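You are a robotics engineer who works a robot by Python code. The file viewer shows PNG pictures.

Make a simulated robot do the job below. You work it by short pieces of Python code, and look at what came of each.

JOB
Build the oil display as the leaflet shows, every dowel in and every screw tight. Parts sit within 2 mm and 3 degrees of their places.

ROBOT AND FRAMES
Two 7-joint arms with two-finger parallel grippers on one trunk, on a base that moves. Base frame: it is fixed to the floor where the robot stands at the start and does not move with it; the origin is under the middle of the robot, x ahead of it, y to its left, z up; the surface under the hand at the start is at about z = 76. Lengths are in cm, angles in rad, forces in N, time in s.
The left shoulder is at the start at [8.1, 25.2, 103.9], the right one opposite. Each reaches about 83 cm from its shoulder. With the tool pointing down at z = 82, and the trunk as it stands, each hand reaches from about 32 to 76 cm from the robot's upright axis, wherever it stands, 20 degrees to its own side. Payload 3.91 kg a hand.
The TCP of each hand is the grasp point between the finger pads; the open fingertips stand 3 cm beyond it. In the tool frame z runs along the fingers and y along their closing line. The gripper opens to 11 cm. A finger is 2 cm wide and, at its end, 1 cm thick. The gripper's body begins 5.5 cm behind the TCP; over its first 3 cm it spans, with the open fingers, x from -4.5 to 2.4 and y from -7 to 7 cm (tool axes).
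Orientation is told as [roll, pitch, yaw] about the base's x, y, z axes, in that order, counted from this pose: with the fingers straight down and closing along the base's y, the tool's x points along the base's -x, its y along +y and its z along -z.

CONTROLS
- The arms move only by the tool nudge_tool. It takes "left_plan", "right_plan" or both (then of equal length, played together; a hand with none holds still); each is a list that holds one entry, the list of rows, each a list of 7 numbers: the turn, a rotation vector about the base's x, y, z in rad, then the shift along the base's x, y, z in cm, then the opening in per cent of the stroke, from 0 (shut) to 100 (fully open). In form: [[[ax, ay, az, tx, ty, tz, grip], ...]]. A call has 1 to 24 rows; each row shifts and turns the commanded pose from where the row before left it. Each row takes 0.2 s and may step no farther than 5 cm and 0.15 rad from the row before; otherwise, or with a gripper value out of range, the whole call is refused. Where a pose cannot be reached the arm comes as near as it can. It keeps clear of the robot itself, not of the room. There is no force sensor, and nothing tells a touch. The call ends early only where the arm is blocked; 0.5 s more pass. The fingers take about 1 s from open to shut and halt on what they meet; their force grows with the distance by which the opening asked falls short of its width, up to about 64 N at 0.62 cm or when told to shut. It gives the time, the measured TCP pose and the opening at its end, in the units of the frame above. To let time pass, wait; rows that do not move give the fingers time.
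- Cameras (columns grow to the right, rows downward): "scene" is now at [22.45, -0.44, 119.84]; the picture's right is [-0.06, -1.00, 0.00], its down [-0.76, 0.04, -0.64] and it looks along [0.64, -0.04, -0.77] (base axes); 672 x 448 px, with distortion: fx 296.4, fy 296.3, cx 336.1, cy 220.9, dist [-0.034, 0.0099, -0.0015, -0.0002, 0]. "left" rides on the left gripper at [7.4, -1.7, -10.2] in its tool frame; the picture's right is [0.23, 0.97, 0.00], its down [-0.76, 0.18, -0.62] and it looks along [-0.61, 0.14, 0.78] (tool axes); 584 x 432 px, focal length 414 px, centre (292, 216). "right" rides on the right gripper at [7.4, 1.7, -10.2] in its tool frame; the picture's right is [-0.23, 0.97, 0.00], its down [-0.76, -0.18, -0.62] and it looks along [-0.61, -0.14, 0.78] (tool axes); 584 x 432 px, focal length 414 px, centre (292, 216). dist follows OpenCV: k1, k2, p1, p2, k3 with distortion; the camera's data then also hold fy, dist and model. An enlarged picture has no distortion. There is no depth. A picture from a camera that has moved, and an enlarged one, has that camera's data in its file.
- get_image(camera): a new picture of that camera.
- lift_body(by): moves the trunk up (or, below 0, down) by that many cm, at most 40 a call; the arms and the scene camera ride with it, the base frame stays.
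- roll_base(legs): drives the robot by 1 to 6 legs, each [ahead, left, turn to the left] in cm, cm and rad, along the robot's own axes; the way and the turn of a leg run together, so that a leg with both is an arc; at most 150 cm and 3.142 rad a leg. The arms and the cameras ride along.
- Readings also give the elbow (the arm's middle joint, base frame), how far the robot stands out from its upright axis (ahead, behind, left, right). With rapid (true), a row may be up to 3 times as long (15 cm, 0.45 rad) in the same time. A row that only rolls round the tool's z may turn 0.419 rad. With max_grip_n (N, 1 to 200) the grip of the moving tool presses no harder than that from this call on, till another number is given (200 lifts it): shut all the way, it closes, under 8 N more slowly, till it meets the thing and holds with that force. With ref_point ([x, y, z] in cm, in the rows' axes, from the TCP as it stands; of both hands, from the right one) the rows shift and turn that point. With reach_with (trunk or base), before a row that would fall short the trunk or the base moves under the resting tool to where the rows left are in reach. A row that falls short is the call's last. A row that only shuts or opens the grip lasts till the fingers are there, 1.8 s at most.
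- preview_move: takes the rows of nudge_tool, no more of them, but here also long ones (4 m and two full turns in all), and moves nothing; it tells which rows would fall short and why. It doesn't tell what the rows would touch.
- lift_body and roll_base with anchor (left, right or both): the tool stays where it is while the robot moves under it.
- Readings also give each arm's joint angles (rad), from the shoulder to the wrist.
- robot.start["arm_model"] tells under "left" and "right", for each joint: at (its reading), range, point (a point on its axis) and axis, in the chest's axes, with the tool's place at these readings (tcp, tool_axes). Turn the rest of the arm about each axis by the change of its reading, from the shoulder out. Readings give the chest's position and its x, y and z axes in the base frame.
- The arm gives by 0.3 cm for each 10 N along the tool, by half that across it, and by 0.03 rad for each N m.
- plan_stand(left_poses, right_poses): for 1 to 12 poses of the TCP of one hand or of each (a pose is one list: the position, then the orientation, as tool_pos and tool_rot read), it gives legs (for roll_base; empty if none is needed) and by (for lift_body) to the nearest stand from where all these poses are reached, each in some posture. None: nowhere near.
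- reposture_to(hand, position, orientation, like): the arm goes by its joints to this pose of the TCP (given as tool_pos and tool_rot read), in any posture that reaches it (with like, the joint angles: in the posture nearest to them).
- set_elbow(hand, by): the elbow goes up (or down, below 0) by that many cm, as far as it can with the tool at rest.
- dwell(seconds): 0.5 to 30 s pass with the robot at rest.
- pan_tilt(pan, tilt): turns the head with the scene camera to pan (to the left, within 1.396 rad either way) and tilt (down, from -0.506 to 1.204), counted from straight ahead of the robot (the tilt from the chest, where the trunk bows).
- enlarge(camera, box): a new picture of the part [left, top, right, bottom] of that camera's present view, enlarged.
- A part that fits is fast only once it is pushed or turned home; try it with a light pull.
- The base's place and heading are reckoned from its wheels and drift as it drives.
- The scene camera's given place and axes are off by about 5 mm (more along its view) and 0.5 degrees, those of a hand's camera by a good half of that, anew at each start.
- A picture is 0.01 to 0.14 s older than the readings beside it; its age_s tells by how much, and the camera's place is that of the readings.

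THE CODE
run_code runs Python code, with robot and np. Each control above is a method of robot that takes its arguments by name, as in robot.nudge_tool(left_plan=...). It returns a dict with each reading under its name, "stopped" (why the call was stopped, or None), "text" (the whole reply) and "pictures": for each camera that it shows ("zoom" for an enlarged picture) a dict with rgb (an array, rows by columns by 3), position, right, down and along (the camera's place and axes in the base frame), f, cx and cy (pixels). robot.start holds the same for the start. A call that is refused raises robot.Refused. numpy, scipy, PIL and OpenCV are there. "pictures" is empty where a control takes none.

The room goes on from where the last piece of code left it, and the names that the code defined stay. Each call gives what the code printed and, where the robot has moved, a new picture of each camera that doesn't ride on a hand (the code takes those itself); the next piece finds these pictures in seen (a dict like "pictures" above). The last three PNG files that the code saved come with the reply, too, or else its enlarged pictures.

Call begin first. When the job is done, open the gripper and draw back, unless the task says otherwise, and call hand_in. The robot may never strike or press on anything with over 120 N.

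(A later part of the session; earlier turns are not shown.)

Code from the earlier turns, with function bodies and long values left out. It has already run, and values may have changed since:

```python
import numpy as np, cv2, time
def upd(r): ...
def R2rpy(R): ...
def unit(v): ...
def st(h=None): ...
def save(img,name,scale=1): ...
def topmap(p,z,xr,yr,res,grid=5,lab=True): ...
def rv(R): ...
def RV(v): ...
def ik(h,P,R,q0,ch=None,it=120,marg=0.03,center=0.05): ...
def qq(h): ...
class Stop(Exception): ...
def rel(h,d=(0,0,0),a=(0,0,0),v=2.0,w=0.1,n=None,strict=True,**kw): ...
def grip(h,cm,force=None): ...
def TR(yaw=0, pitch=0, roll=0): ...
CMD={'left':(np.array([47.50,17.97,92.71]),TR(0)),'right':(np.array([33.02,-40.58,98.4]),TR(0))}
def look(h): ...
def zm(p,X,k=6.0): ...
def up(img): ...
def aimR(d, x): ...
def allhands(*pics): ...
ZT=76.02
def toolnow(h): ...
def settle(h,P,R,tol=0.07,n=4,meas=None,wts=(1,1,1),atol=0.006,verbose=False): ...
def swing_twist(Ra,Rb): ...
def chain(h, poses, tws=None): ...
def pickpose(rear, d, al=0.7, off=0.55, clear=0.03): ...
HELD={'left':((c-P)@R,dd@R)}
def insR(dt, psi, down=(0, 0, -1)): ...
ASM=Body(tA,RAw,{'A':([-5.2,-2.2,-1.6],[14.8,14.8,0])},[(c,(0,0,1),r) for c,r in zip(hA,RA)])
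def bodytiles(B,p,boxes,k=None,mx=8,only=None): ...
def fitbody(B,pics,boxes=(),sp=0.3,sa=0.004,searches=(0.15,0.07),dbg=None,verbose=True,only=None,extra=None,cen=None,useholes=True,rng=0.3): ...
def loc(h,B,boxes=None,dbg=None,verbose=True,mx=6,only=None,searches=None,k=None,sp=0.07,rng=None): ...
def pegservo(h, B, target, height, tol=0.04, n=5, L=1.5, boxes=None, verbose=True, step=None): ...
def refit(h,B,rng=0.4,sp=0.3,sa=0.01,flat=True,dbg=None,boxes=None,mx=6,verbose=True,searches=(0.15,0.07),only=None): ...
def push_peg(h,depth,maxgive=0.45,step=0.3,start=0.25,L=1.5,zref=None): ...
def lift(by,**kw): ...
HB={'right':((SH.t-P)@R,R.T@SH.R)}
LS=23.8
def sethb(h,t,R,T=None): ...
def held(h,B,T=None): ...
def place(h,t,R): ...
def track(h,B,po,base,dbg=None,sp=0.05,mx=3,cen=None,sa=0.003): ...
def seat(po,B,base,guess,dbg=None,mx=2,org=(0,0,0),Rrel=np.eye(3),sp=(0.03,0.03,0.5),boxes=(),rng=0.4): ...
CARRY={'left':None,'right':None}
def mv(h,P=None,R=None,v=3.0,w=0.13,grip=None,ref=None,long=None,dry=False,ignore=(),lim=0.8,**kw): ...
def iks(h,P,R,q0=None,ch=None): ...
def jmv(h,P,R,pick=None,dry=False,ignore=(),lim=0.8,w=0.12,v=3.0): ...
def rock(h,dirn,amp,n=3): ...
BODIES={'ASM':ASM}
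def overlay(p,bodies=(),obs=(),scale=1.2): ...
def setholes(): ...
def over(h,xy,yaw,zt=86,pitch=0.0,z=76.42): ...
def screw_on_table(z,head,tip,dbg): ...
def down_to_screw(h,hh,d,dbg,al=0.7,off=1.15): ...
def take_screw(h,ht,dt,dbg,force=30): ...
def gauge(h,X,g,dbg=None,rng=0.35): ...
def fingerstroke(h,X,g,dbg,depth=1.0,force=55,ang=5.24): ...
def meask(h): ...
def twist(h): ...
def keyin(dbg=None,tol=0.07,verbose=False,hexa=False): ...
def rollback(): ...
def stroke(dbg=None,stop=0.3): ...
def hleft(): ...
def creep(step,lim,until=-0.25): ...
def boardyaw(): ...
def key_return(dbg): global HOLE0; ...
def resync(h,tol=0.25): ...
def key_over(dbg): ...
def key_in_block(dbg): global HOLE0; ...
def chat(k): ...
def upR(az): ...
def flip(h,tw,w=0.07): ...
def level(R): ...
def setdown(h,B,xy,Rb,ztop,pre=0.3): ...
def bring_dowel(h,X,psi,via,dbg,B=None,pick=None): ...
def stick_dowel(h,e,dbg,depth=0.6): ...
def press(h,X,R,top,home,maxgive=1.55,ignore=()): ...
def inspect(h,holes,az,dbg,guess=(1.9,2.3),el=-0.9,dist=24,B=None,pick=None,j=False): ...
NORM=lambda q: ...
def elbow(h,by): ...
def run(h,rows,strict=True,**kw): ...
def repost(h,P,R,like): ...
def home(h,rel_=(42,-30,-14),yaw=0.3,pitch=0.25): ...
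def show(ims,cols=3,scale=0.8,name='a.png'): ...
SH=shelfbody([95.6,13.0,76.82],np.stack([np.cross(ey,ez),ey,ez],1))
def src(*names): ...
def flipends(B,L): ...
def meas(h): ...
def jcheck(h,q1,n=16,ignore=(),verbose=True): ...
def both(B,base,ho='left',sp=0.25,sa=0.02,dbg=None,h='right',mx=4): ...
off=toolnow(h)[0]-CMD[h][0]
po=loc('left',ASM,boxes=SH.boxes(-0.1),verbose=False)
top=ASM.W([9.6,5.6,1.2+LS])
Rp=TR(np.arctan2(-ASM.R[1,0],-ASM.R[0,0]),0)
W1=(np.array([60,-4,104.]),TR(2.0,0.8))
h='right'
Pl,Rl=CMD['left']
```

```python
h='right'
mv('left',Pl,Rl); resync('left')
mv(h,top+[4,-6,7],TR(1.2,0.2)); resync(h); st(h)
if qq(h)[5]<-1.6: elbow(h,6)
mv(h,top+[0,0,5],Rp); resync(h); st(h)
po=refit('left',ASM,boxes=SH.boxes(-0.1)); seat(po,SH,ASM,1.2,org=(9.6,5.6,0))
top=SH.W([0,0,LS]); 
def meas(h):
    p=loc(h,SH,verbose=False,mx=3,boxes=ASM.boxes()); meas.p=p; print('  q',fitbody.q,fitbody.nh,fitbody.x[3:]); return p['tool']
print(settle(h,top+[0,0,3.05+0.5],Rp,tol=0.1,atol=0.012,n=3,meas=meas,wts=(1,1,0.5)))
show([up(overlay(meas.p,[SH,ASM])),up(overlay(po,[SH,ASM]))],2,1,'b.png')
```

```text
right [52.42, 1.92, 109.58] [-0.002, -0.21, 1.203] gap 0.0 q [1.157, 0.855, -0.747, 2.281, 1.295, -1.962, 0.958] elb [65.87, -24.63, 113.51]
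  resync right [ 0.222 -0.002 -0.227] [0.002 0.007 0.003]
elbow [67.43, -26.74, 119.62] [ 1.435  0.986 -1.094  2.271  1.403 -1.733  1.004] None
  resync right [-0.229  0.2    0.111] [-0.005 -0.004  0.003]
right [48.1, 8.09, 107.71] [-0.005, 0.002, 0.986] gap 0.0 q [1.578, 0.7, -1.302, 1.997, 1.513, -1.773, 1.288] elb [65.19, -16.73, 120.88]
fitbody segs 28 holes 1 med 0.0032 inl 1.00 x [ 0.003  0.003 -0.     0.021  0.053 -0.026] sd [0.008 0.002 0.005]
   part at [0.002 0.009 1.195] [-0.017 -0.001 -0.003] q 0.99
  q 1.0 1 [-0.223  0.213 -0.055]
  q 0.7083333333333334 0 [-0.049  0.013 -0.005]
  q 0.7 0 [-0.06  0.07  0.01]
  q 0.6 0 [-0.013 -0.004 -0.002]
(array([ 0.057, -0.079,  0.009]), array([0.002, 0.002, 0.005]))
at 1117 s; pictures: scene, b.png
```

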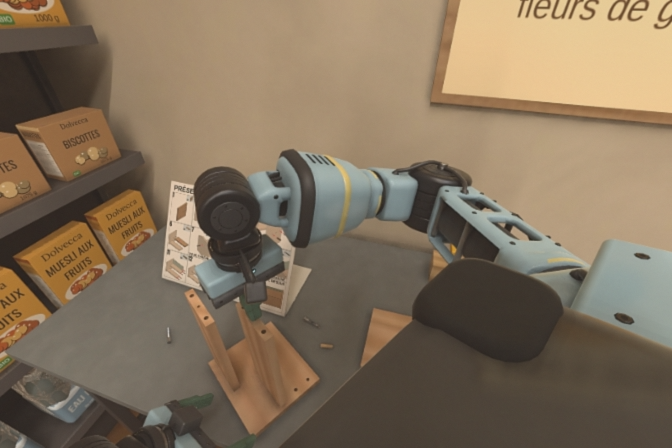

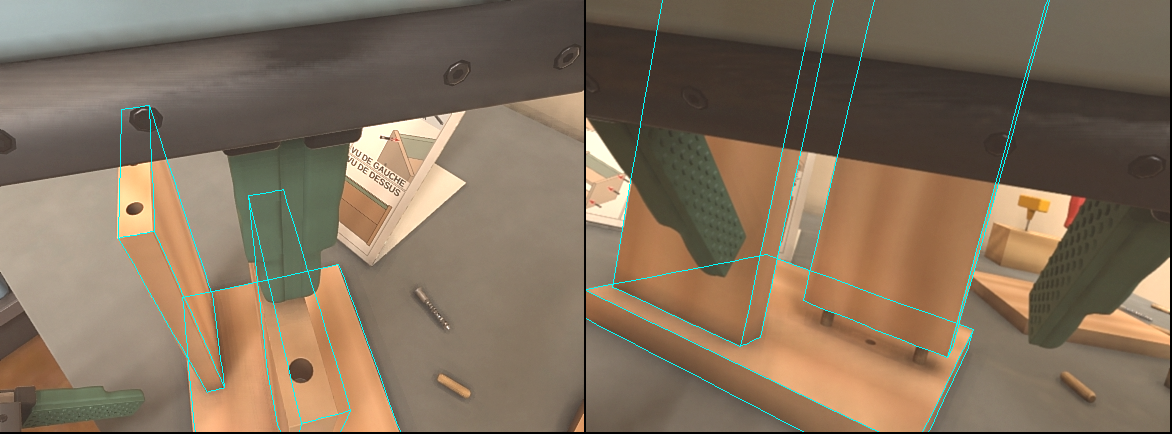

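```python
h='right'; off=toolnow(h)[0]-CMD[h][0]; z0=ASM.t[2]+LS+3.05
def gv(): T=toolnow(h); return T[0]-CMD[h][0]-off, T[0][2]-z0
for k in range(14):
    rel(h,(0,0,-(0.6 if k<2 else 0.35)),v=0.2); g,zz=gv(); print(k,'give',g,'gap %.2f'%zz)
    if g[2]>2.15: break
seat(po,SH,ASM,max(0,zz),org=(9.6,5.6,0))
show([up(overlay(zm(po,ASM.W([9.6,5.6,2]),2),[SH,ASM])),up(look(h))],2,1,'b.png')
```

```text
0 give [-0.082 -0.003 -0.012] gap 1.09
1 give [ 0.022 -0.053  0.574] gap 1.08
2 give [-0.073 -0.04   0.956] gap 1.11
3 give [-0.077 -0.03   1.133] gap 0.93
4 give [-0.041 -0.06   1.471] gap 0.92
5 give [-0.009 -0.044  1.664] gap 0.77
6 give [-0.067  0.012  1.911] gap 0.66
7 give [-0.061  0.012  2.197] gap 0.60
   part at [-0.017 -0.009  0.637] [ 0.009 -0.     0.006] q 0.71
at 1122 s; pictures: scene, b.png
```

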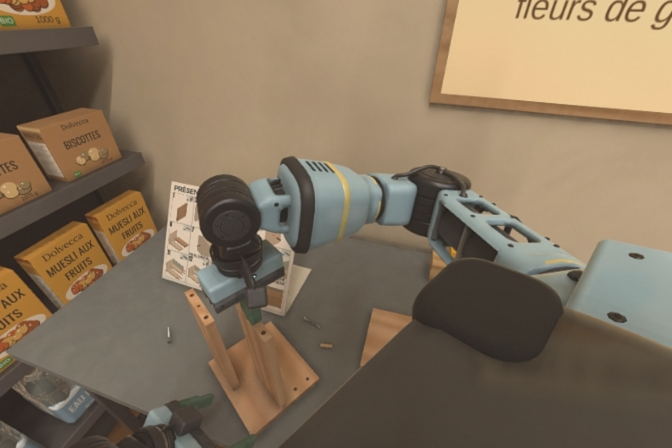

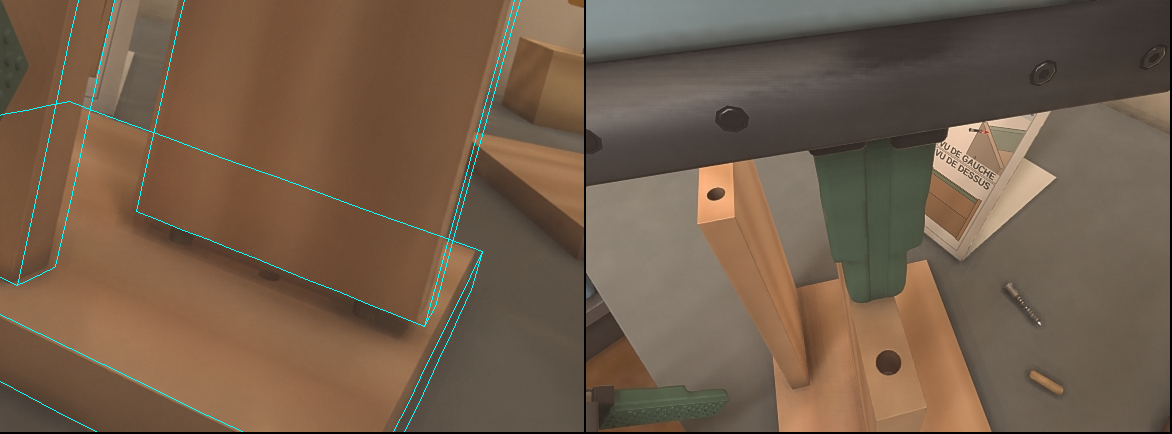

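```python
h='right'
for k in range(8):
    g,zz=gv()
    if g[2]<2.35: rel(h,(0,0,-min(0.35,2.42-g[2])),v=0.2)
    rock(h,ASM.R[:,0],0.4,4); g,z2=gv(); print(k,'give',g,'gap %.2f'%z2)
    if z2<0.03 and zz-z2<0.03: break
seat(po,SH,ASM,max(0,z2),org=(9.6,5.6,0))
show([up(overlay(zm(po,ASM.W([9.6,5.6,2]),2),[SH,ASM])),up(zm(po,ASM.W([9.6,5.6,0]),3))],2,1,'b.png')
```

```text
0 give [-0.033  0.006  2.067] gap 0.25
1 give [-0.029  0.059  2.237] gap 0.07
2 give [-0.051  0.028  2.289] gap -0.07
3 give [-0.088  0.073  2.341] gap -0.14
4 give [-0.087  0.132  2.42 ] gap -0.14
   part at [-0.051 -0.027 -0.16 ] [ 0.004 -0.007  0.035] q 0.94
at 1150 s; pictures: scene, b.png
```

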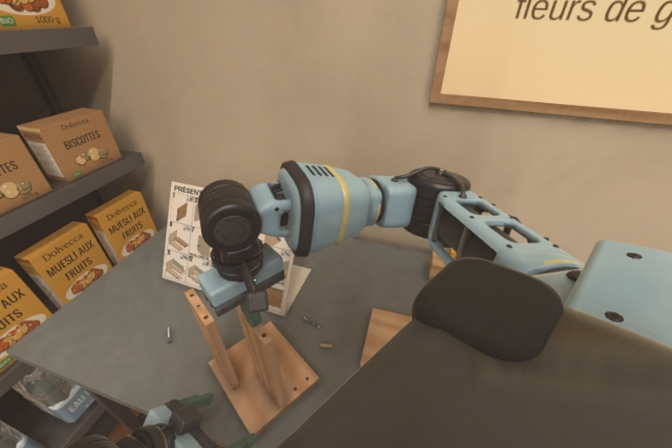

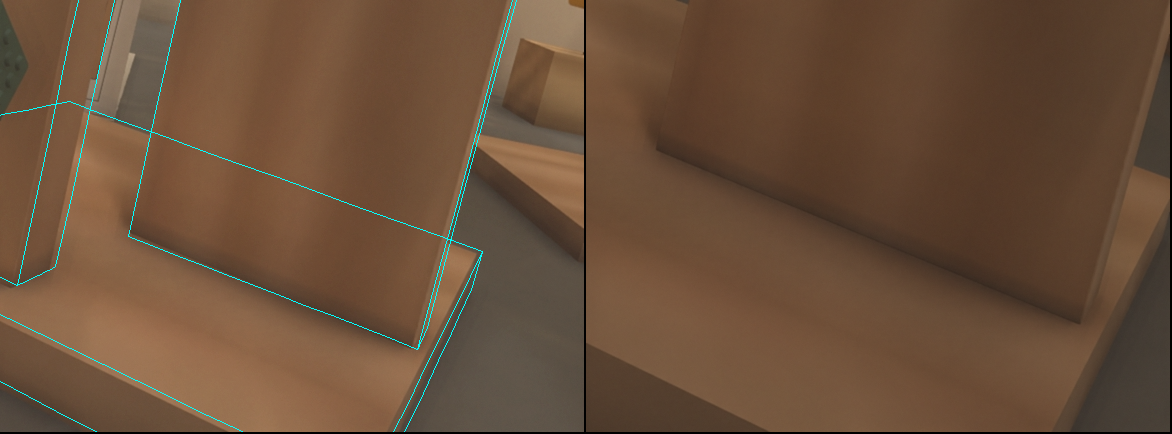

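```python
h='right'
g,_=gv(); rel(h,(0,0,0.9),v=0.3); rel(h,(0,0,0.9),v=0.3); rel(h,(0,0,g[2]-1.8+0.6),v=0.3); rel(h,(0,0,4)); resync(h); grip(h,11)
po=refit('left',ASM,boxes=SH.boxes(-0.1),rng=0.6); seat(po,SH,ASM,0.0,org=(9.6,5.6,0))
ASM.parts['S2']=(np.array([4.8,4.8,0]),np.array([14.4,6.4,LS])); BODIES.pop('SH'); ASM.extra=[]; setholes(); print(ASM.parts.keys(),len(ASM.holes))
mv(h,CMD[h][0]+[-2,0,3]); pr=refit(h,ASM); print(ASM.t,ASM.R[:,1])
show([up(overlay(po,[ASM])),up(overlay(pr,[ASM]))],2,1,'b.png')
```

```text
resync right [-0.052 -0.295 -0.34 ] [ 0.007  0.001 -0.002]
fitbody segs 28 holes 0 med 0.0034 inl 1.00 x [ 0.001  0.003  0.    -0.046 -0.041 -0.077] sd [0.009 0.002 0.005]
   part at [ 0.001  0.001 -0.024] [-0.016 -0.001 -0.004] q 1.00
dict_keys(['A', 'S1', 'S2']) 10
fitbody segs 46 holes 11 med 0.0085 inl 0.91 x [ 0.001  0.003  0.002 -0.086  0.009 -0.082] sd [0.002 0.003 0.006]
[48.95  18.986 77.637] [ 0.833 -0.553  0.004]
at 1157 s; pictures: scene, b.png
```

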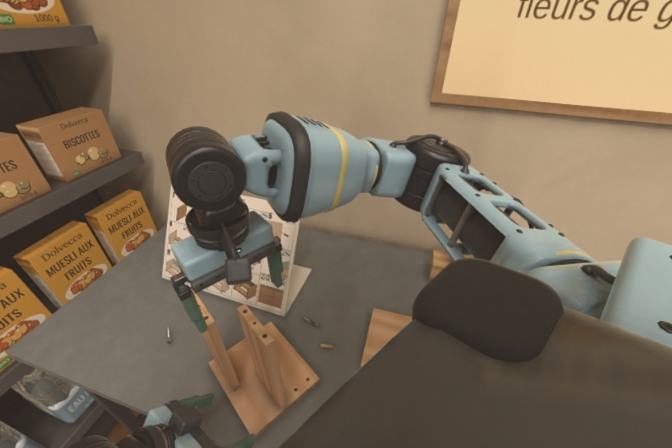

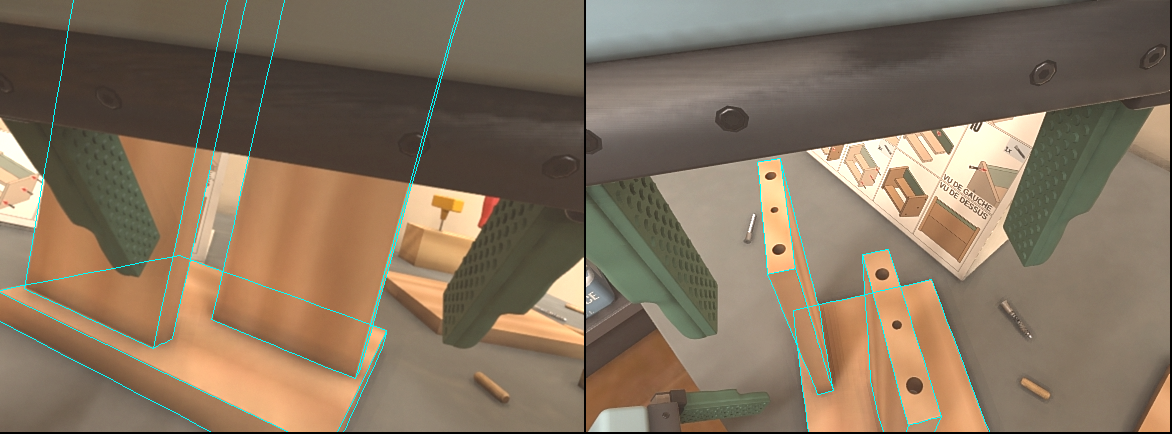

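```python
ASM.R=level(ASM.R); ASM.t[2]=ZT+1.6
mv('right',[62,-8,110],TR(1.0,0.2)); mv('right',[68,-20,106],TR(0.5,0.3)); resync('right'); st('right')
h='left'; w=ASM.R[:,1]
Pg=ASM.W([0,-1.3,9]); Rg=aimR(w,[0,0,1])
print([q.round(2) for q in iks(h,Pg,Rg) if NORM(q)])
mv(h,CMD[h][0]+[-2,2,6]); 
jmv(h,Pg-9*w+[0,0,2],Rg,pick=lambda q:NORM(q) and q[6]>1); resync(h); st(h)
p=refit(h,ASM); ASM.R=level(ASM.R); show([overlay(p,[ASM])],1,1,'b.png')
```

```text
right [67.94, -19.82, 106.13] [0.002, -0.297, 0.494] gap 10.96 q [1.496, 1.89, -1.384, 2.384, 1.326, -1.316, 1.049] elb [58.27, -52.89, 127.33]
[array([ 0.94, -0.14, -0.7 ,  0.4 ,  2.18, -1.2 ,  1.08])]
jmv left [ 0.83  0.15 -0.75  0.81  2.23 -1.19  1.27] -> [ 0.83  0.14 -0.73  0.79  2.21 -1.21  1.26]
left [40.22, 24.81, 88.59] [-0.805, 1.566, 1.746] gap 11.0 q [0.831, 0.138, -0.728, 0.791, 2.208, -1.208, 1.26] elb [1.75, 17.73, 99.73]
fitbody segs 11 holes 0 med 0.0042 inl 0.99 x [-0.002 -0.001 -0.003  0.156 -0.049  0.004] sd [0.006 0.006 0.01 ]
at 1168 s; pictures: scene, b.png
```

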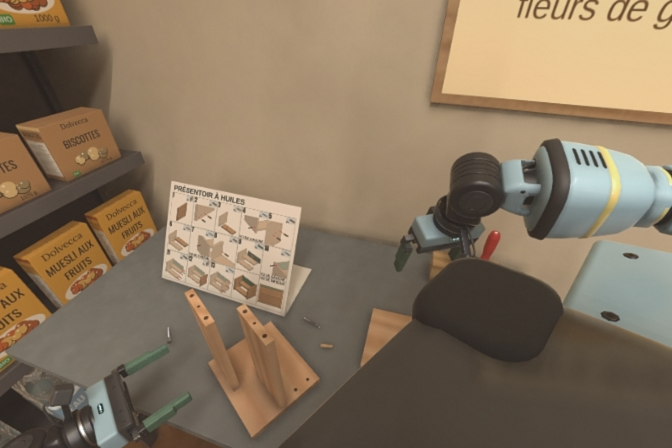

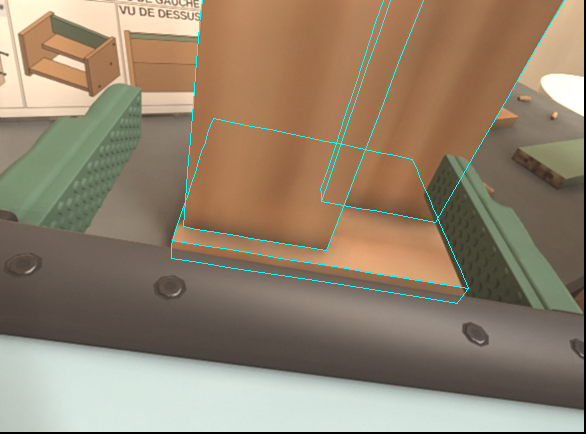

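```python
h='left'
def vise(B=None,u=9,wd=-1.3):
    h='left'; w=ASM.R[:,1]; Pg=ASM.W([0,wd,u]); Rg=aimR(w,ASM.R[:,2])
    mv(h,Pg-5*w,Rg,v=2)
    def meas(h): p=loc(h,ASM,verbose=False,mx=4); print('  q %.2f'%fitbody.q,fitbody.x[3:]); return p['tool']
    settle(h,Pg-4.5*w,Rg,tol=0.12,atol=0.01,n=2,meas=meas); d=toolnow(h)[0]-(Pg-4.5*w)
    rel(h,4.5*w,v=1.2); print(settle(h,Pg+d,Rg,tol=0.1,atol=0.008,n=2))
    T=toolnow(h); g=grip(h,0,64); print('gap',g)
    if not 9.2<g<9.8: raise Stop('gap')
    P,R=toolnow(h); sethb(h,ASM.t+d,ASM.R,T); t,Q=HB[h]; t[1]=0; HB[h]=(t,Q); CARRY[h]='ASM'; print(HB[h])
def slipcheck(h='left',cam='scene',upd_=True,dbg=None,mx=5):
    T=toolnow(h); held(h,ASM,T); p=look(h); ps=look(cam) if cam else None; bb=allhands(p,*([ps] if ps else []))
    pics=bodytiles(ASM,p,bb,mx=3)
    t,R=fitbody(ASM,pics,bb,sp=0.1,sa=0.03,cen=T[0]+T[1][:,2]*1.3,verbose=False,rng=0.1); a=rv(R@ASM.R.T)@T[1]; q=fitbody.q
    s='in-hand turn (tool axes) %s shift %s q %.2f'%(a.round(3),(fitbody.x[3:]@T[1]).round(2),q)
    if ps is not None:
        pics=bodytiles(ASM,ps,bb,mx=mx); t2,R2=fitbody(ASM,pics,bb,sp=0.6,sa=0.04,cen=T[0],verbose=False,rng=0.8,searches=(0.3,0.12)); s+=' | scene: %s q %.2f up %s'%((rv(R2@ASM.R.T)@T[1]).round(3),fitbody.q,R2[:,2].round(3))
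    print(s); return t,R,T
vise()
rel(h,(0,0,2.2),v=0.5); slipcheck(); upd(robot.dwell(seconds=4)); slipcheck()
print(twist(h), rv(toolnow(h)[1]@CMD[h][1].T)@CMD[h][1])
show([overlay(look(h),[ASM]),overlay(zm(look('scene'),ASM.W([5,5,10]),2.5),[ASM])],2,1,'b.png')
```

```text
q 0.99 [-0.005  0.091 -0.157]
  q 1.00 [-0.01   0.062  0.037]
  q 1.00 [-0.014  0.008  0.026]
(array([ 0.073, -0.159, -0.043]), array([-0.006,  0.002,  0.003]))
gap 9.6
(array([-9.039,  0.   ,  1.465]), array([[ 0.005,  0.002,  1.   ],
       [ 1.   , -0.003, -0.005],
       [ 0.003,  1.   , -0.002]]))
in-hand turn (tool axes) [0.004 0.002 0.004] shift [ 0.    0.09 -0.09] q 1.00 | scene: [ 0.001 -0.017  0.012] q 0.77 up [ 0.004 -0.021  1.   ]
in-hand turn (tool axes) [0.004 0.001 0.004] shift [ 0.    0.08 -0.09] q 1.00 | scene: [ 0.002 -0.017  0.013] q 0.78 up [ 0.007 -0.017  1.   ]
-0.004170786382827282 [-0.004 -0.002  0.005]
at 1181 s; pictures: scene, b.png
```

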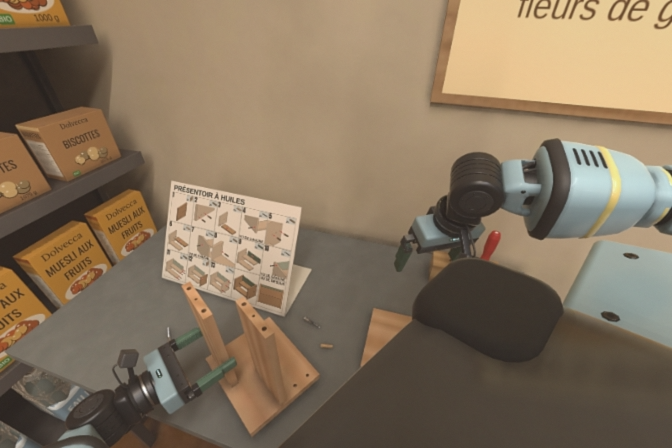

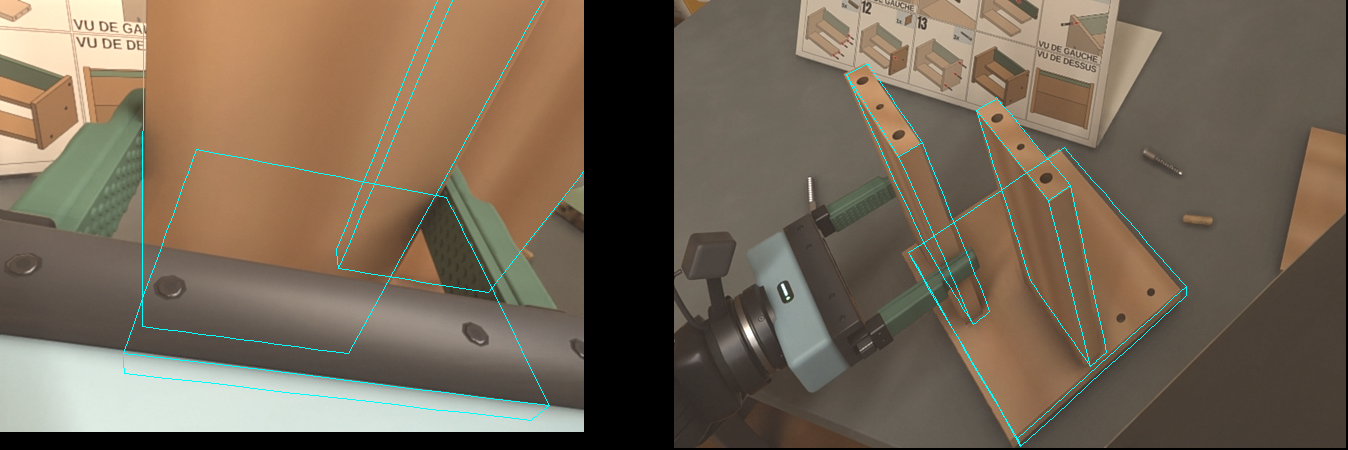

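```python
h='left'
P,R=CMD[h]; mv(h,P+[0,0,12],R,v=2,lim=1.5); mv(h,[44,12,101],R,v=2,lim=1.5); resync(h); st(h)
flip(h,np.pi); t,R,T=slipcheck()
show([up(overlay(look(h),[ASM])),overlay(zm(look('scene'),ASM.W([5,5,10]),2),[ASM])],2,1,'b.png')
```

```text
resync left [-0.11   0.314  0.191] [ 0.005 -0.001 -0.005]
left [43.76, 12.33, 101.09] [-1.489, 1.57, 1.064] gap 9.6 q [0.785, 0.265, -0.951, 1.56, 2.028, -0.688, 1.803] elb [-2.71, 18.72, 98.92]
clear [(4.6, 'load', 'table', 33), (6.3, 'load', 'leaflet', 27), (10.8, 'load', 'B', 7), (11.3, 'load', 'ownarm', 44), (11.5, 'load', 'trunk', 7)] q [ 0.619  0.105 -0.667  1.556  1.723 -0.926 -1.238]
left [43.85, 12.19, 100.87] [-0.546, -1.568, -0.046] gap 9.6 q [0.621, 0.106, -0.675, 1.548, 1.73, -0.923, -1.241] elb [-0.47, 12.81, 95.95]
in-hand turn (tool axes) [ 0.003 -0.005  0.006] shift [ 0.    0.07 -0.09] q 1.00 | scene: [0.007 0.003 0.013] q 0.92 up [-0.003  0.008 -1.   ]
at 1195 s; pictures: scene, b.png
```

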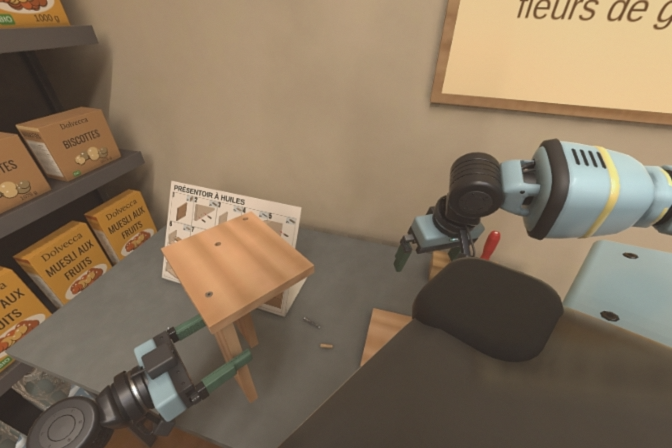

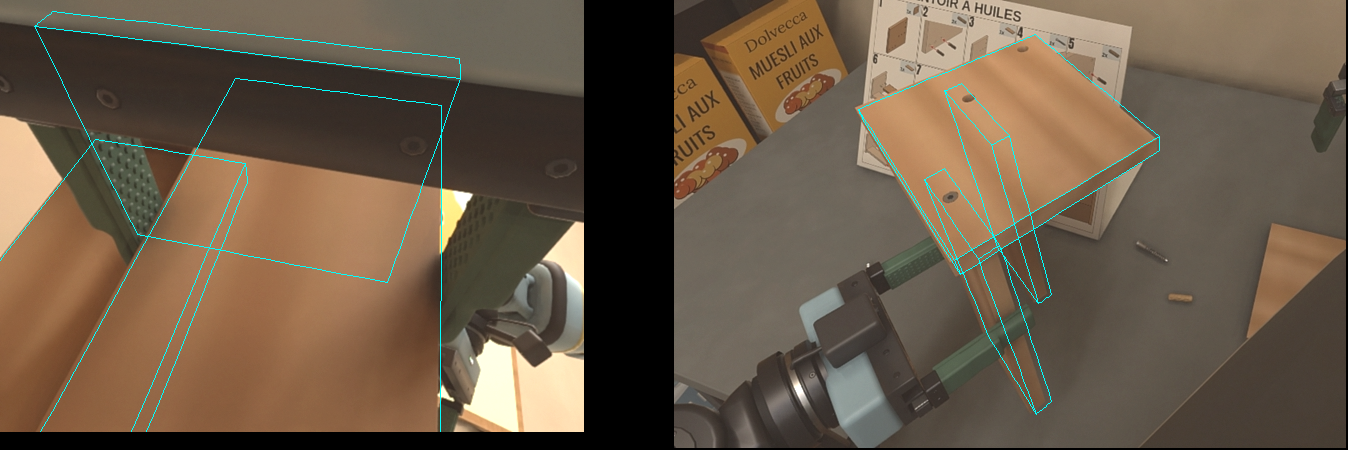

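```python
h='left'; sethb(h,t,R,T); held(h,ASM)
Rb=level(ASM.R); az=np.arctan2(Rb[1,1],Rb[0,1]); print(az)
for xy in ((45,9.2),(48,12),(50,8)):
    X=np.r_[xy,0]+Rb@[9.6,5.6,0]
    for z in (114.5,119): 
        q,e1,e2=ik('right',np.r_[X[:2],z],TR(1.0,0),np.array([1.7,0.7,-1.3,1.9,1.5,-1.7,1.2]),center=0.02); print(xy,X[:2].round(1),z,q.round(2),round(e1,2))
    P,R_=place(h,[*xy,ZT+LS],Rb); print('  left',[q.round(2) for q in iks(h,P,R_) if NORM(q)])
```

```text
-0.5974607865756169
(45, 9.2) [55. 14.] 114.5 [ 1.89  0.64 -1.52  1.61  1.69 -1.7   0.98] 0.0
(45, 9.2) [55. 14.] 119 [ 1.99  0.62 -1.53  1.57  1.77 -1.75  0.96] 0.0
  left [array([ 0.53,  0.05, -0.69,  1.3 ,  1.84, -0.94, -1.6 ])]
(48, 12) [58.  16.8] 114.5 [ 1.88  0.58 -1.52  1.42  1.66 -1.71  0.85] 0.0
(48, 12) [58.  16.8] 119 [ 1.97  0.56 -1.53  1.37  1.73 -1.76  0.83] 0.0
  left [array([ 0.64, -0.02, -0.67,  1.1 ,  1.88, -0.99, -1.67])]
(50, 8) [60.  12.8] 114.5 [ 1.88  0.71 -1.52  1.55  1.67 -1.71  0.84] 0.0
(50, 8) [60.  12.8] 119 [ 1.98  0.69 -1.53  1.5   1.74 -1.77  0.83] 0.0
  left [array([ 0.61, -0.08, -0.72,  1.12,  1.85, -0.92, -1.66])]
at 1195 s; pictures: none, as the robot has not moved
```

```python
setdown('left',ASM,(45,9.2),Rb,ZT+LS,pre=0.25); t,R,T=slipcheck()
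h='right'; grip(h,2.2)
P,R=over(h,(82,-41),-0.3,zt=97); print(P)
print(mv(h,P,R,dry=True)); mv(h,P,R); resync(h); st(h)
p=look(h); save(topmap(p,76.4,(66,96),(-54,-28),0.03),'a.png'); save(up(p),'b.png')
```

```text
set down, give [0.056 0.062 0.287] origin [45.012  9.306 99.953] tilt [ 0.007 -0.003]
in-hand turn (tool axes) [-0.001  0.004  0.002] shift [ 0.   -0.01 -0.01] q 1.00 | scene: [0.002 0.017 0.004] q 0.91 up [-0.005  0.01  -1.   ]
[ 76.737 -37.851  97.   ]
clear [(12.3, 'body', 'red', 7), (13.3, 'tip', 'yellow', 7), (13.5, 'finger', 'red', 7), (13.7, 'tip', 'red', 7), (14.0, 'finger', 'yellow', 7)] q [ 1.428  2.014 -1.676  1.813  1.614 -1.156  1.082]
True
  resync right [ 0.016 -0.19   0.181] [ 0.     0.    -0.004]
right [76.72, -38.06, 97.21] [0.0, 0.001, -0.304] gap 2.16 q [1.435, 2.019, -1.677, 1.817, 1.611, -1.164, 1.084] elb [54.71, -55.55, 128.28]
at 1202 s; pictures: scene, a.png, b.png
```

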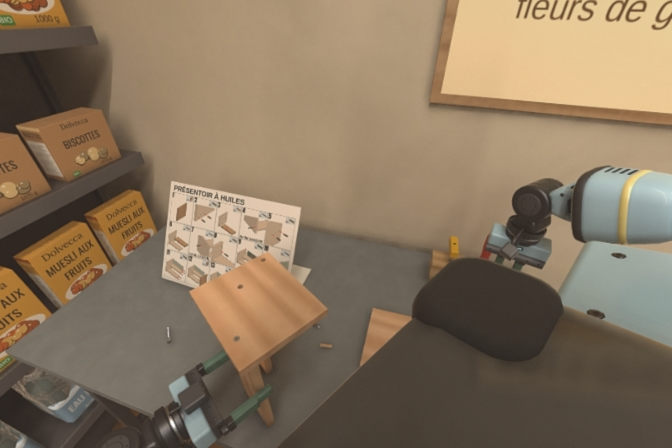

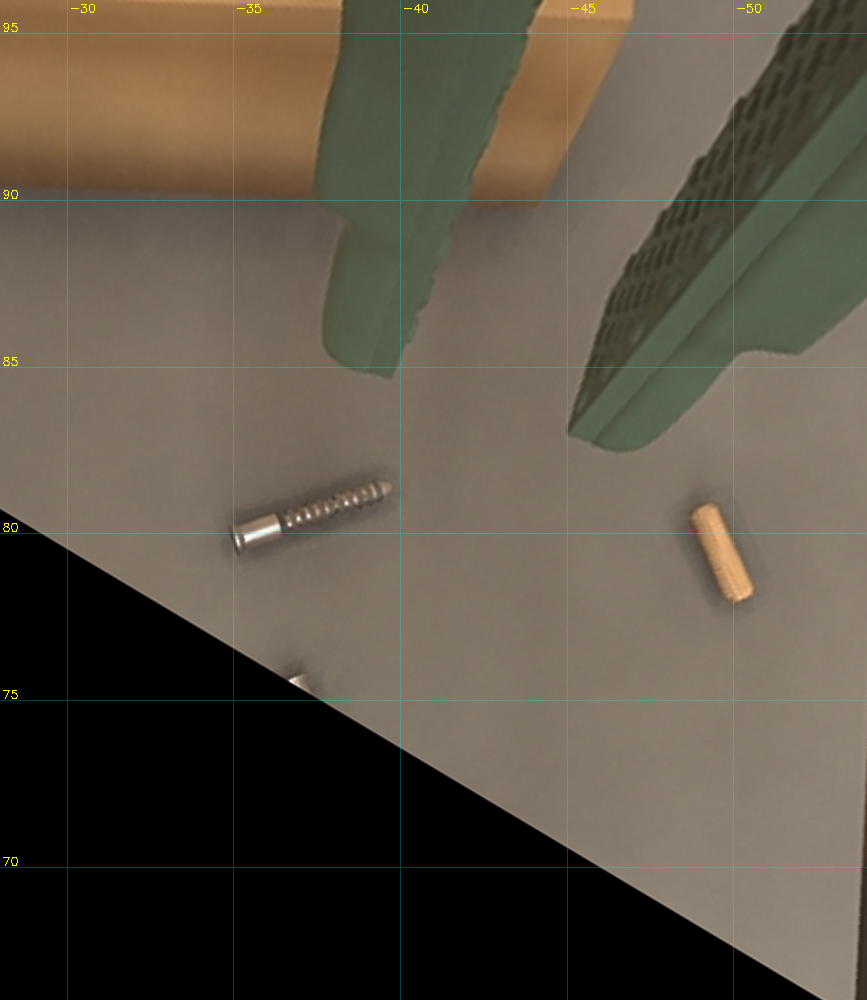

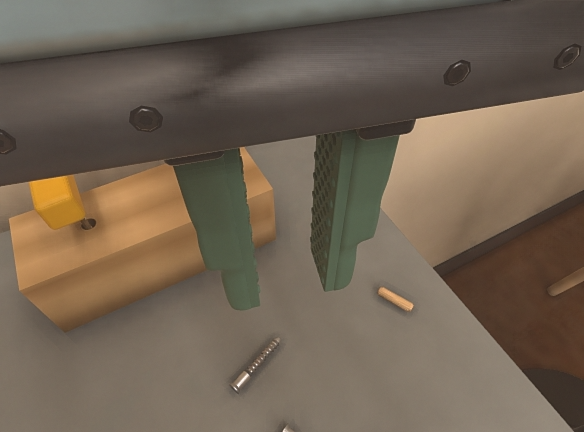

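```python
h='right'; dbg=[]
z=zm(p,np.array([80.6,-37.4,76.4]),5); hh,d=screw_on_table(z,[79.8,-35.05],[81.4,-39.8],dbg)
Pg,Rg=pickpose(hh,unit([d[0],d[1],0]),al=0.7,off=1.15); print(Pg,[q.round(2) for q in iks(h,Pg,Rg)])
print(chain(h,[(Pg+[0,0,6]-Rg[:,2],Rg),(Pg,Rg)])[:250]); print(mv(h,Pg+[0,0,6]-Rg[:,2],Rg,ref=(0,0,3),dry=True))
show(dbg,1,1,'a.png')
```

```text
screw head [ 79.798 -35.143  76.516] dir [ 0.351 -0.936 -0.034] q 0.80
[ 79.791 -35.125  79.023] [array([ 1.15,  1.33, -1.9 ,  1.45,  1.02, -1.24,  2.69]), array([ 1.11,  1.33, -1.85,  1.45, -2.13,  1.25, -0.46])]
every row is in reach
clear [(5.1, 'body', 'yellow', 8), (7.0, 'tip', 'table', 8), (7.4, 'finger', 'yellow', 8), (8.0, 'tip', 'holder', 8), (8.2, 'tip', 'B', 8)] q [ 1.241  1.477 -1.817  1.641  1.005 -1.414  2.633]
True
at 1202 s; pictures: scene, a.png
```

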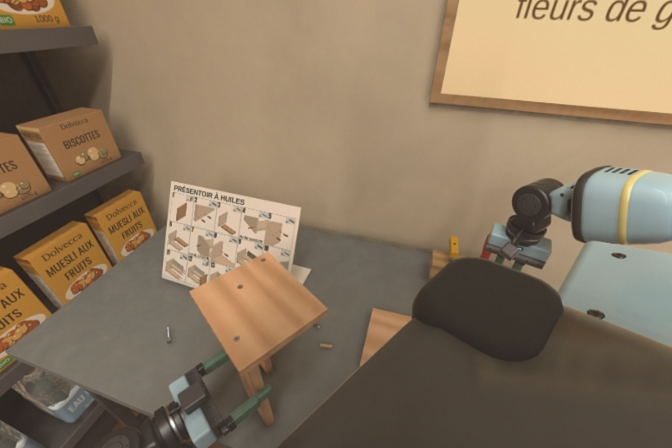

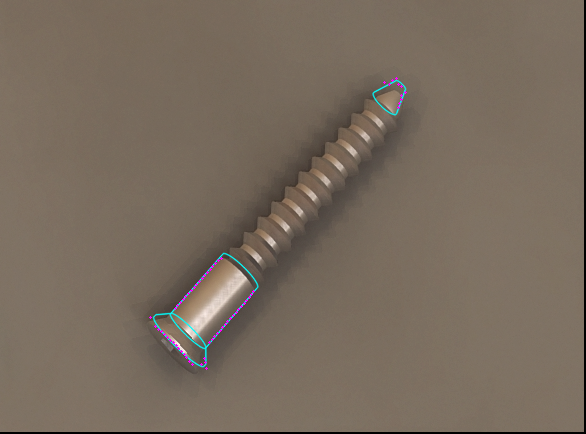

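```python
h='right'; dbg=[]
hh,d=screw_on_table(z,hh-0.12*d,hh+4.88*d,dbg)
ht,dt=down_to_screw(h,hh,d,dbg); take_screw(h,ht,dt,dbg); rel(h,(0,0,6)); resync(h); st(h)
show(dbg,3,0.8,'a.png')
```

```text
screw head [ 79.759 -35.002  76.52 ] dir [ 0.338 -0.941 -0.034] q 0.88
at grasp, err [ 0.019 -0.038 -0.043]
gap 0.52 held (array([1.605, 0.066, 2.02 ]), array([-0.754, -0.01 ,  0.657])) expected [1.593 0.03  1.986] [-0.742  0.     0.67 ] q 0.95
  resync right [0.    0.425 0.079] [-0.005  0.004 -0.001]
right [79.85, -34.9, 87.45] [-0.002, -0.704, -1.232] gap 0.53 q [1.253, 1.517, -1.78, 1.662, 1.016, -1.449, 2.608] elb [64.56, -43.98, 121.87]
at 1212 s; pictures: scene, a.png
```

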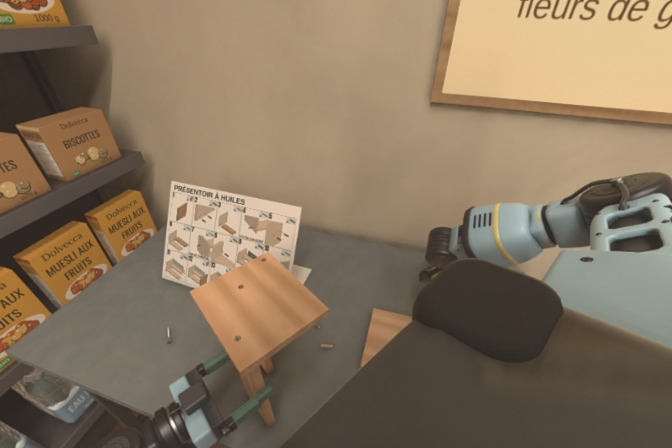

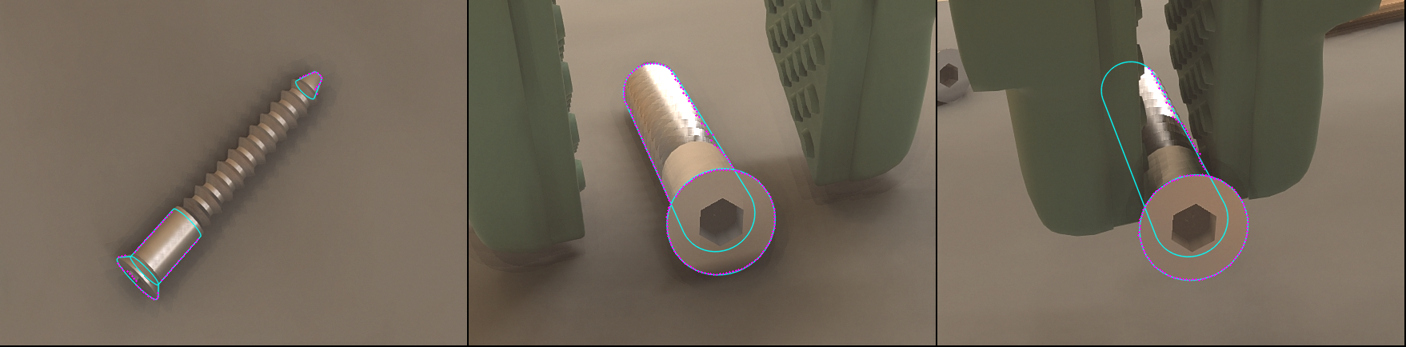

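```python
h='right'; held('left',ASM); X=ASM.W([9.6,5.6,-1.6]); ct,dt=HELD[h]; tip=ct+5*dt; print(X)
for psi in (0.6,1.0,1.5,2.0):
    Ri=insR(dt,psi); print(psi,[q.round(2) for q in iks(h,X+[0,0,1]-Ri@tip,Ri)])
```

```text
[ 55.038  14.092 101.567]
0.6 [array([ 1.67,  0.65, -1.64,  2.19,  0.64, -1.81, -1.29]), array([ 1.62,  0.66, -1.59,  2.19, -2.53,  1.83,  1.82]), array([ 0.57, -0.12, -0.36,  2.19,  2.58,  1.87,  0.4 ])]
1.0 [array([ 1.55,  0.88, -1.52,  2.3 ,  0.56, -1.46, -1.69]), array([ 0.49, -0.37, -0.03,  2.3 , -0.33, -1.72,  2.9 ]), array([ 1.52,  0.88, -1.48,  2.3 , -2.59,  1.47,  1.43]), array([ 0.49, -0.33, -0.05,  2.3 ,  2.83,  1.73, -0.2 ])]
1.5 [array([ 1.55,  1.11, -1.5 ,  2.25,  0.82, -0.89, -2.29]), array([ 0.55,  0.06,  0.04,  2.25,  0.45, -1.81,  2.89]), array([ 1.49,  1.11, -1.43,  2.25, -2.32,  0.91,  0.82])]
2.0 [array([ 1.6 ,  1.16, -1.53,  2.  ,  1.65, -0.66,  2.89]), array([ 1.58,  1.15, -1.51,  2.  , -1.49,  0.67, -0.26])]
at 1212 s; pictures: none, as the robot has not moved
```

```python
h='right'
mv(h,[76,-28,100],TR(-0.3,0.1)); mv(h,[68,-10,110],TR(1.3,0.0)); resync(h); st(h)
Ri=insR(dt,1.0)
jmv(h,X+[4,-6,7]-Ri@tip,Ri,pick=lambda q:NORM(q) and q[6]<-1 and q[0]>1); resync(h)
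mv(h,X+[0,0,3]-Ri@tip,Ri); resync(h); st(h)
p=refit(h,ASM,flat=False,sa=0.01); X=ASM.W([9.6,5.6,-1.6]); print(X,ASM.R[:,2])
show([overlay(p,[ASM])],1,1,'a.png')
```

```text
right [67.79, -10.03, 110.22] [-0.002, 0.004, 1.305] gap 0.53 q [1.566, 1.424, -1.255, 2.028, 1.613, -1.716, 0.298] elb [65.65, -40.3, 124.87]
jmv right [ 1.57  1.14 -1.34  2.43  0.76 -1.43 -1.85] -> [ 1.74  1.16 -1.51  2.45  0.77 -1.39 -1.8 ]
  resync right [-0.072 -0.295  0.085] [ 0.006 -0.006 -0.002]
right [53.76, 12.01, 109.72] [0.02, 0.851, -2.121] gap 0.53 q [1.655, 0.885, -1.559, 2.306, 0.639, -1.456, -1.681] elb [67.16, -22.52, 122.53]
fitbody segs 6 holes 1 med 0.0011 inl 1.00 x [ 0.004  0.007  0.001 -0.06   0.018 -0.095] sd [0.014 0.015 0.015]
[ 55.041  14.076 101.456] [ 0.  0. -1.]
at 1224 s; pictures: scene, a.png
```

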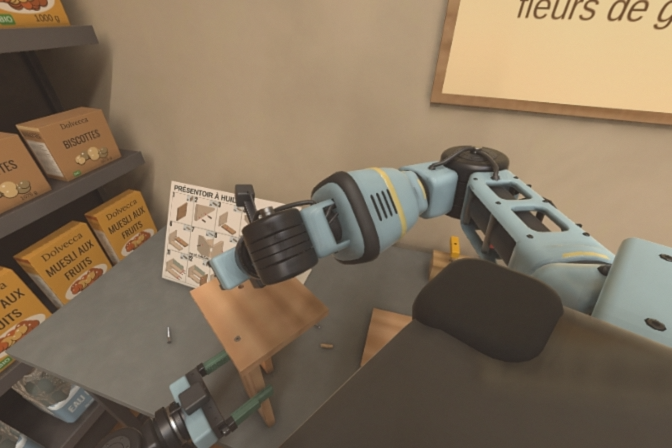

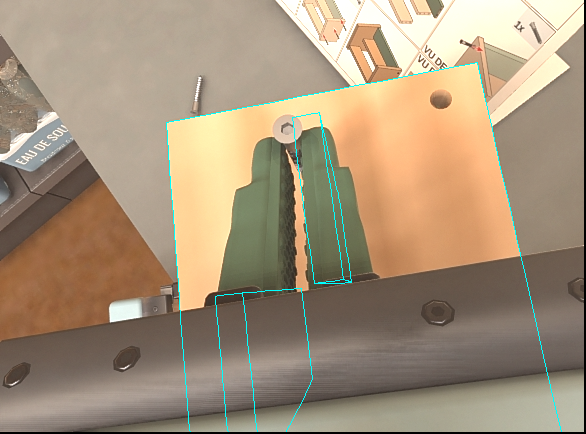

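```python
h='right'
def insert_screw(h,X,dbg,B=None):
    B=B or ASM
    e,p=pegservo(h,B,X,0.3,tol=0.06,n=5,L=5); dbg.append(overlay(p,[B]))
    if np.hypot(*e[:2])>0.1: raise Stop('servo poor')
    dep,g=push_peg(h,1.72,maxgive=0.2,step=0.35,start=0.3-e[2],L=5)
    p=look(h); ct,dt=HELD[h]; dbg.append(zm(p,p['tool'][0]+p['tool'][1]@ct,4)['rgb'])
    return dep,g
dbg=[]; dep,g=insert_screw(h,X,dbg); show(dbg,2,0.9,'a.png')
```

```text
peg err [-0.085 -0.076 -2.888] tilt [0.003 0.001] q 1.00 nh 1 [0.005 0.005 0.003]
  peg err [ 0.013 -0.18   0.105] tilt [ 0.001 -0.   ] q 1.00 nh 1 [-0.043 -0.035 -0.01 ]
  peg err [ 0.028  0.048 -0.014] tilt [ 0.002 -0.   ] q 1.00 nh 1 [-0.019 -0.019 -0.021]
  depth 0.22 give [ 0.033 -0.026 -0.032]
  depth 0.60 give [ 0.037  0.006 -0.067]
  depth 0.88 give [-0.018 -0.082  0.006]
  depth 1.17 give [-0.067 -0.048  0.064]
  depth 1.57 give [-0.012  0.02   0.014]
  depth 1.96 give [-0.09   0.002 -0.028]
at 1232 s; pictures: scene, a.png
```

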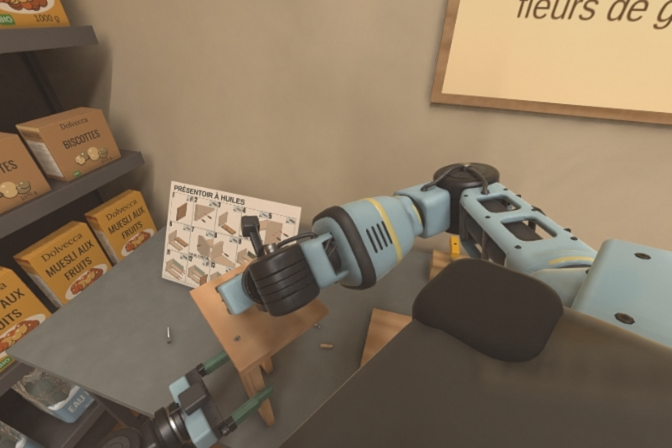

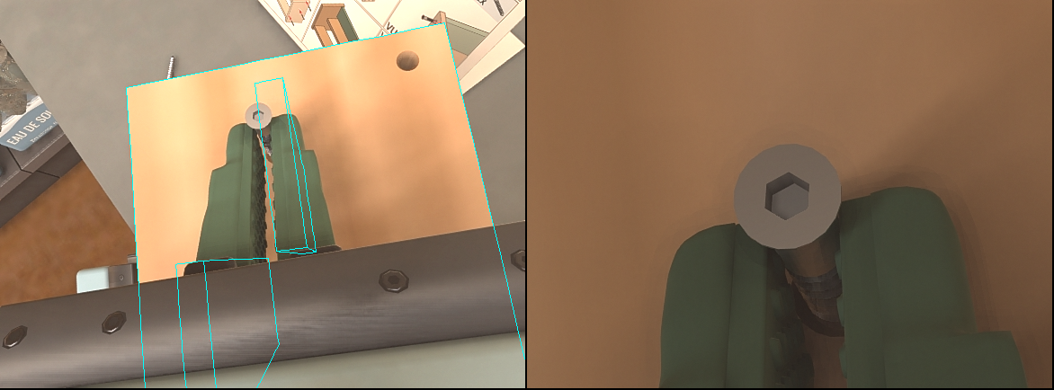

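```python
h='right'; dbg=[]
grip(h,2.4); rel(h,-3*CMD[h][1][:,2]+[0,0,3]); resync(h)
def vertical_over(h,X,zt):
    R=CMD[h][1]; sw,t=swing_twist(R,TR(0,0)); ax=np.cross(R[:,2],[0,0,-1]); Rv=RV(unit(ax)*np.arccos(-R[2,2]))@R if np.linalg.norm(ax)>1e-6 else R
    mv(h,np.r_[X[:2],zt],Rv); resync(h)
vertical_over(h,X,X[2]+3.12+3.05+2.0); st(h)
p,X2,C,a=gauge(h,X,3.12,dbg,rng=0.4); print(X2-X)
show(dbg+[up(p)],2,0.9,'a.png')
```

```text
resync right [-0.075  0.244 -0.003] [-0.001  0.005  0.001]
right [55.01, 14.3, 109.61] [-0.003, -0.003, -2.127] gap 2.36 q [1.737, 0.641, -1.445, 1.623, 1.573, -1.689, -2.175] elb [64.56, -14.58, 124.96]
   head [-0.018  0.009  3.364] hex 18 deg q 0.69 1.10
[0.024 0.006 0.   ]
at 1235 s; pictures: scene, a.png
```

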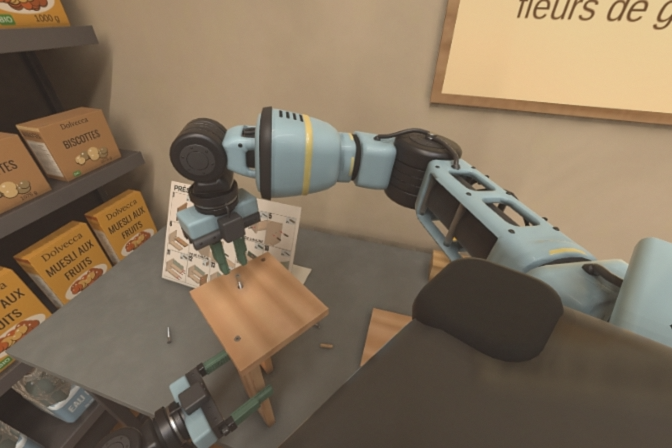

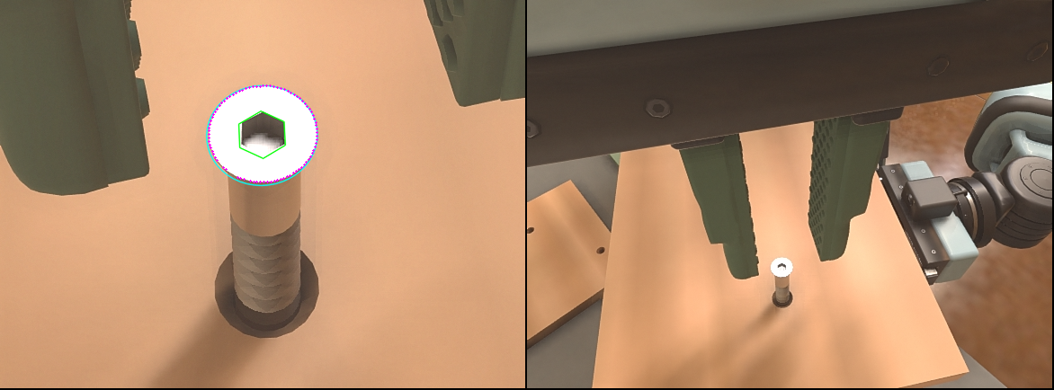

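```python
h='right'; dbg=[]
g=fingerstroke(h,X,3.2,dbg); st(h)
rel(h,(0,0,2.2),v=1); resync(h)
p,X2,C,a=gauge(h,X,3.12,dbg,rng=0.4); print(X2-X)
show(dbg,2,0.9,'a.png')
```

```text
head [-0.043  0.014  3.344] hex 17 deg q 0.54 1.15
   head [-0.041  0.014  3.323] hex 10 deg q 0.78 1.12
   head [-0.046  0.014  3.312] hex 16 deg q 0.76 1.15
   head [-0.042  0.013  3.301] hex 17 deg q 0.73 1.15
stroke from 3.30: gap 0.85 give [-0.146 -0.026  0.016]
right [54.93, 14.28, 106.29] [0.0, 0.001, -0.636] gap 2.44 q [1.644, 0.642, -1.412, 1.639, 1.494, -1.672, 2.621] elb [64.48, -14.93, 122.46]
  resync right [ 0.071 -0.237 -0.255] [ 0.006 -0.     0.003]
   head [0.011 0.002 3.083] hex 55 deg q 1.00 1.21
[-0.026  0.097  0.   ]
at 1250 s; pictures: scene, a.png
```

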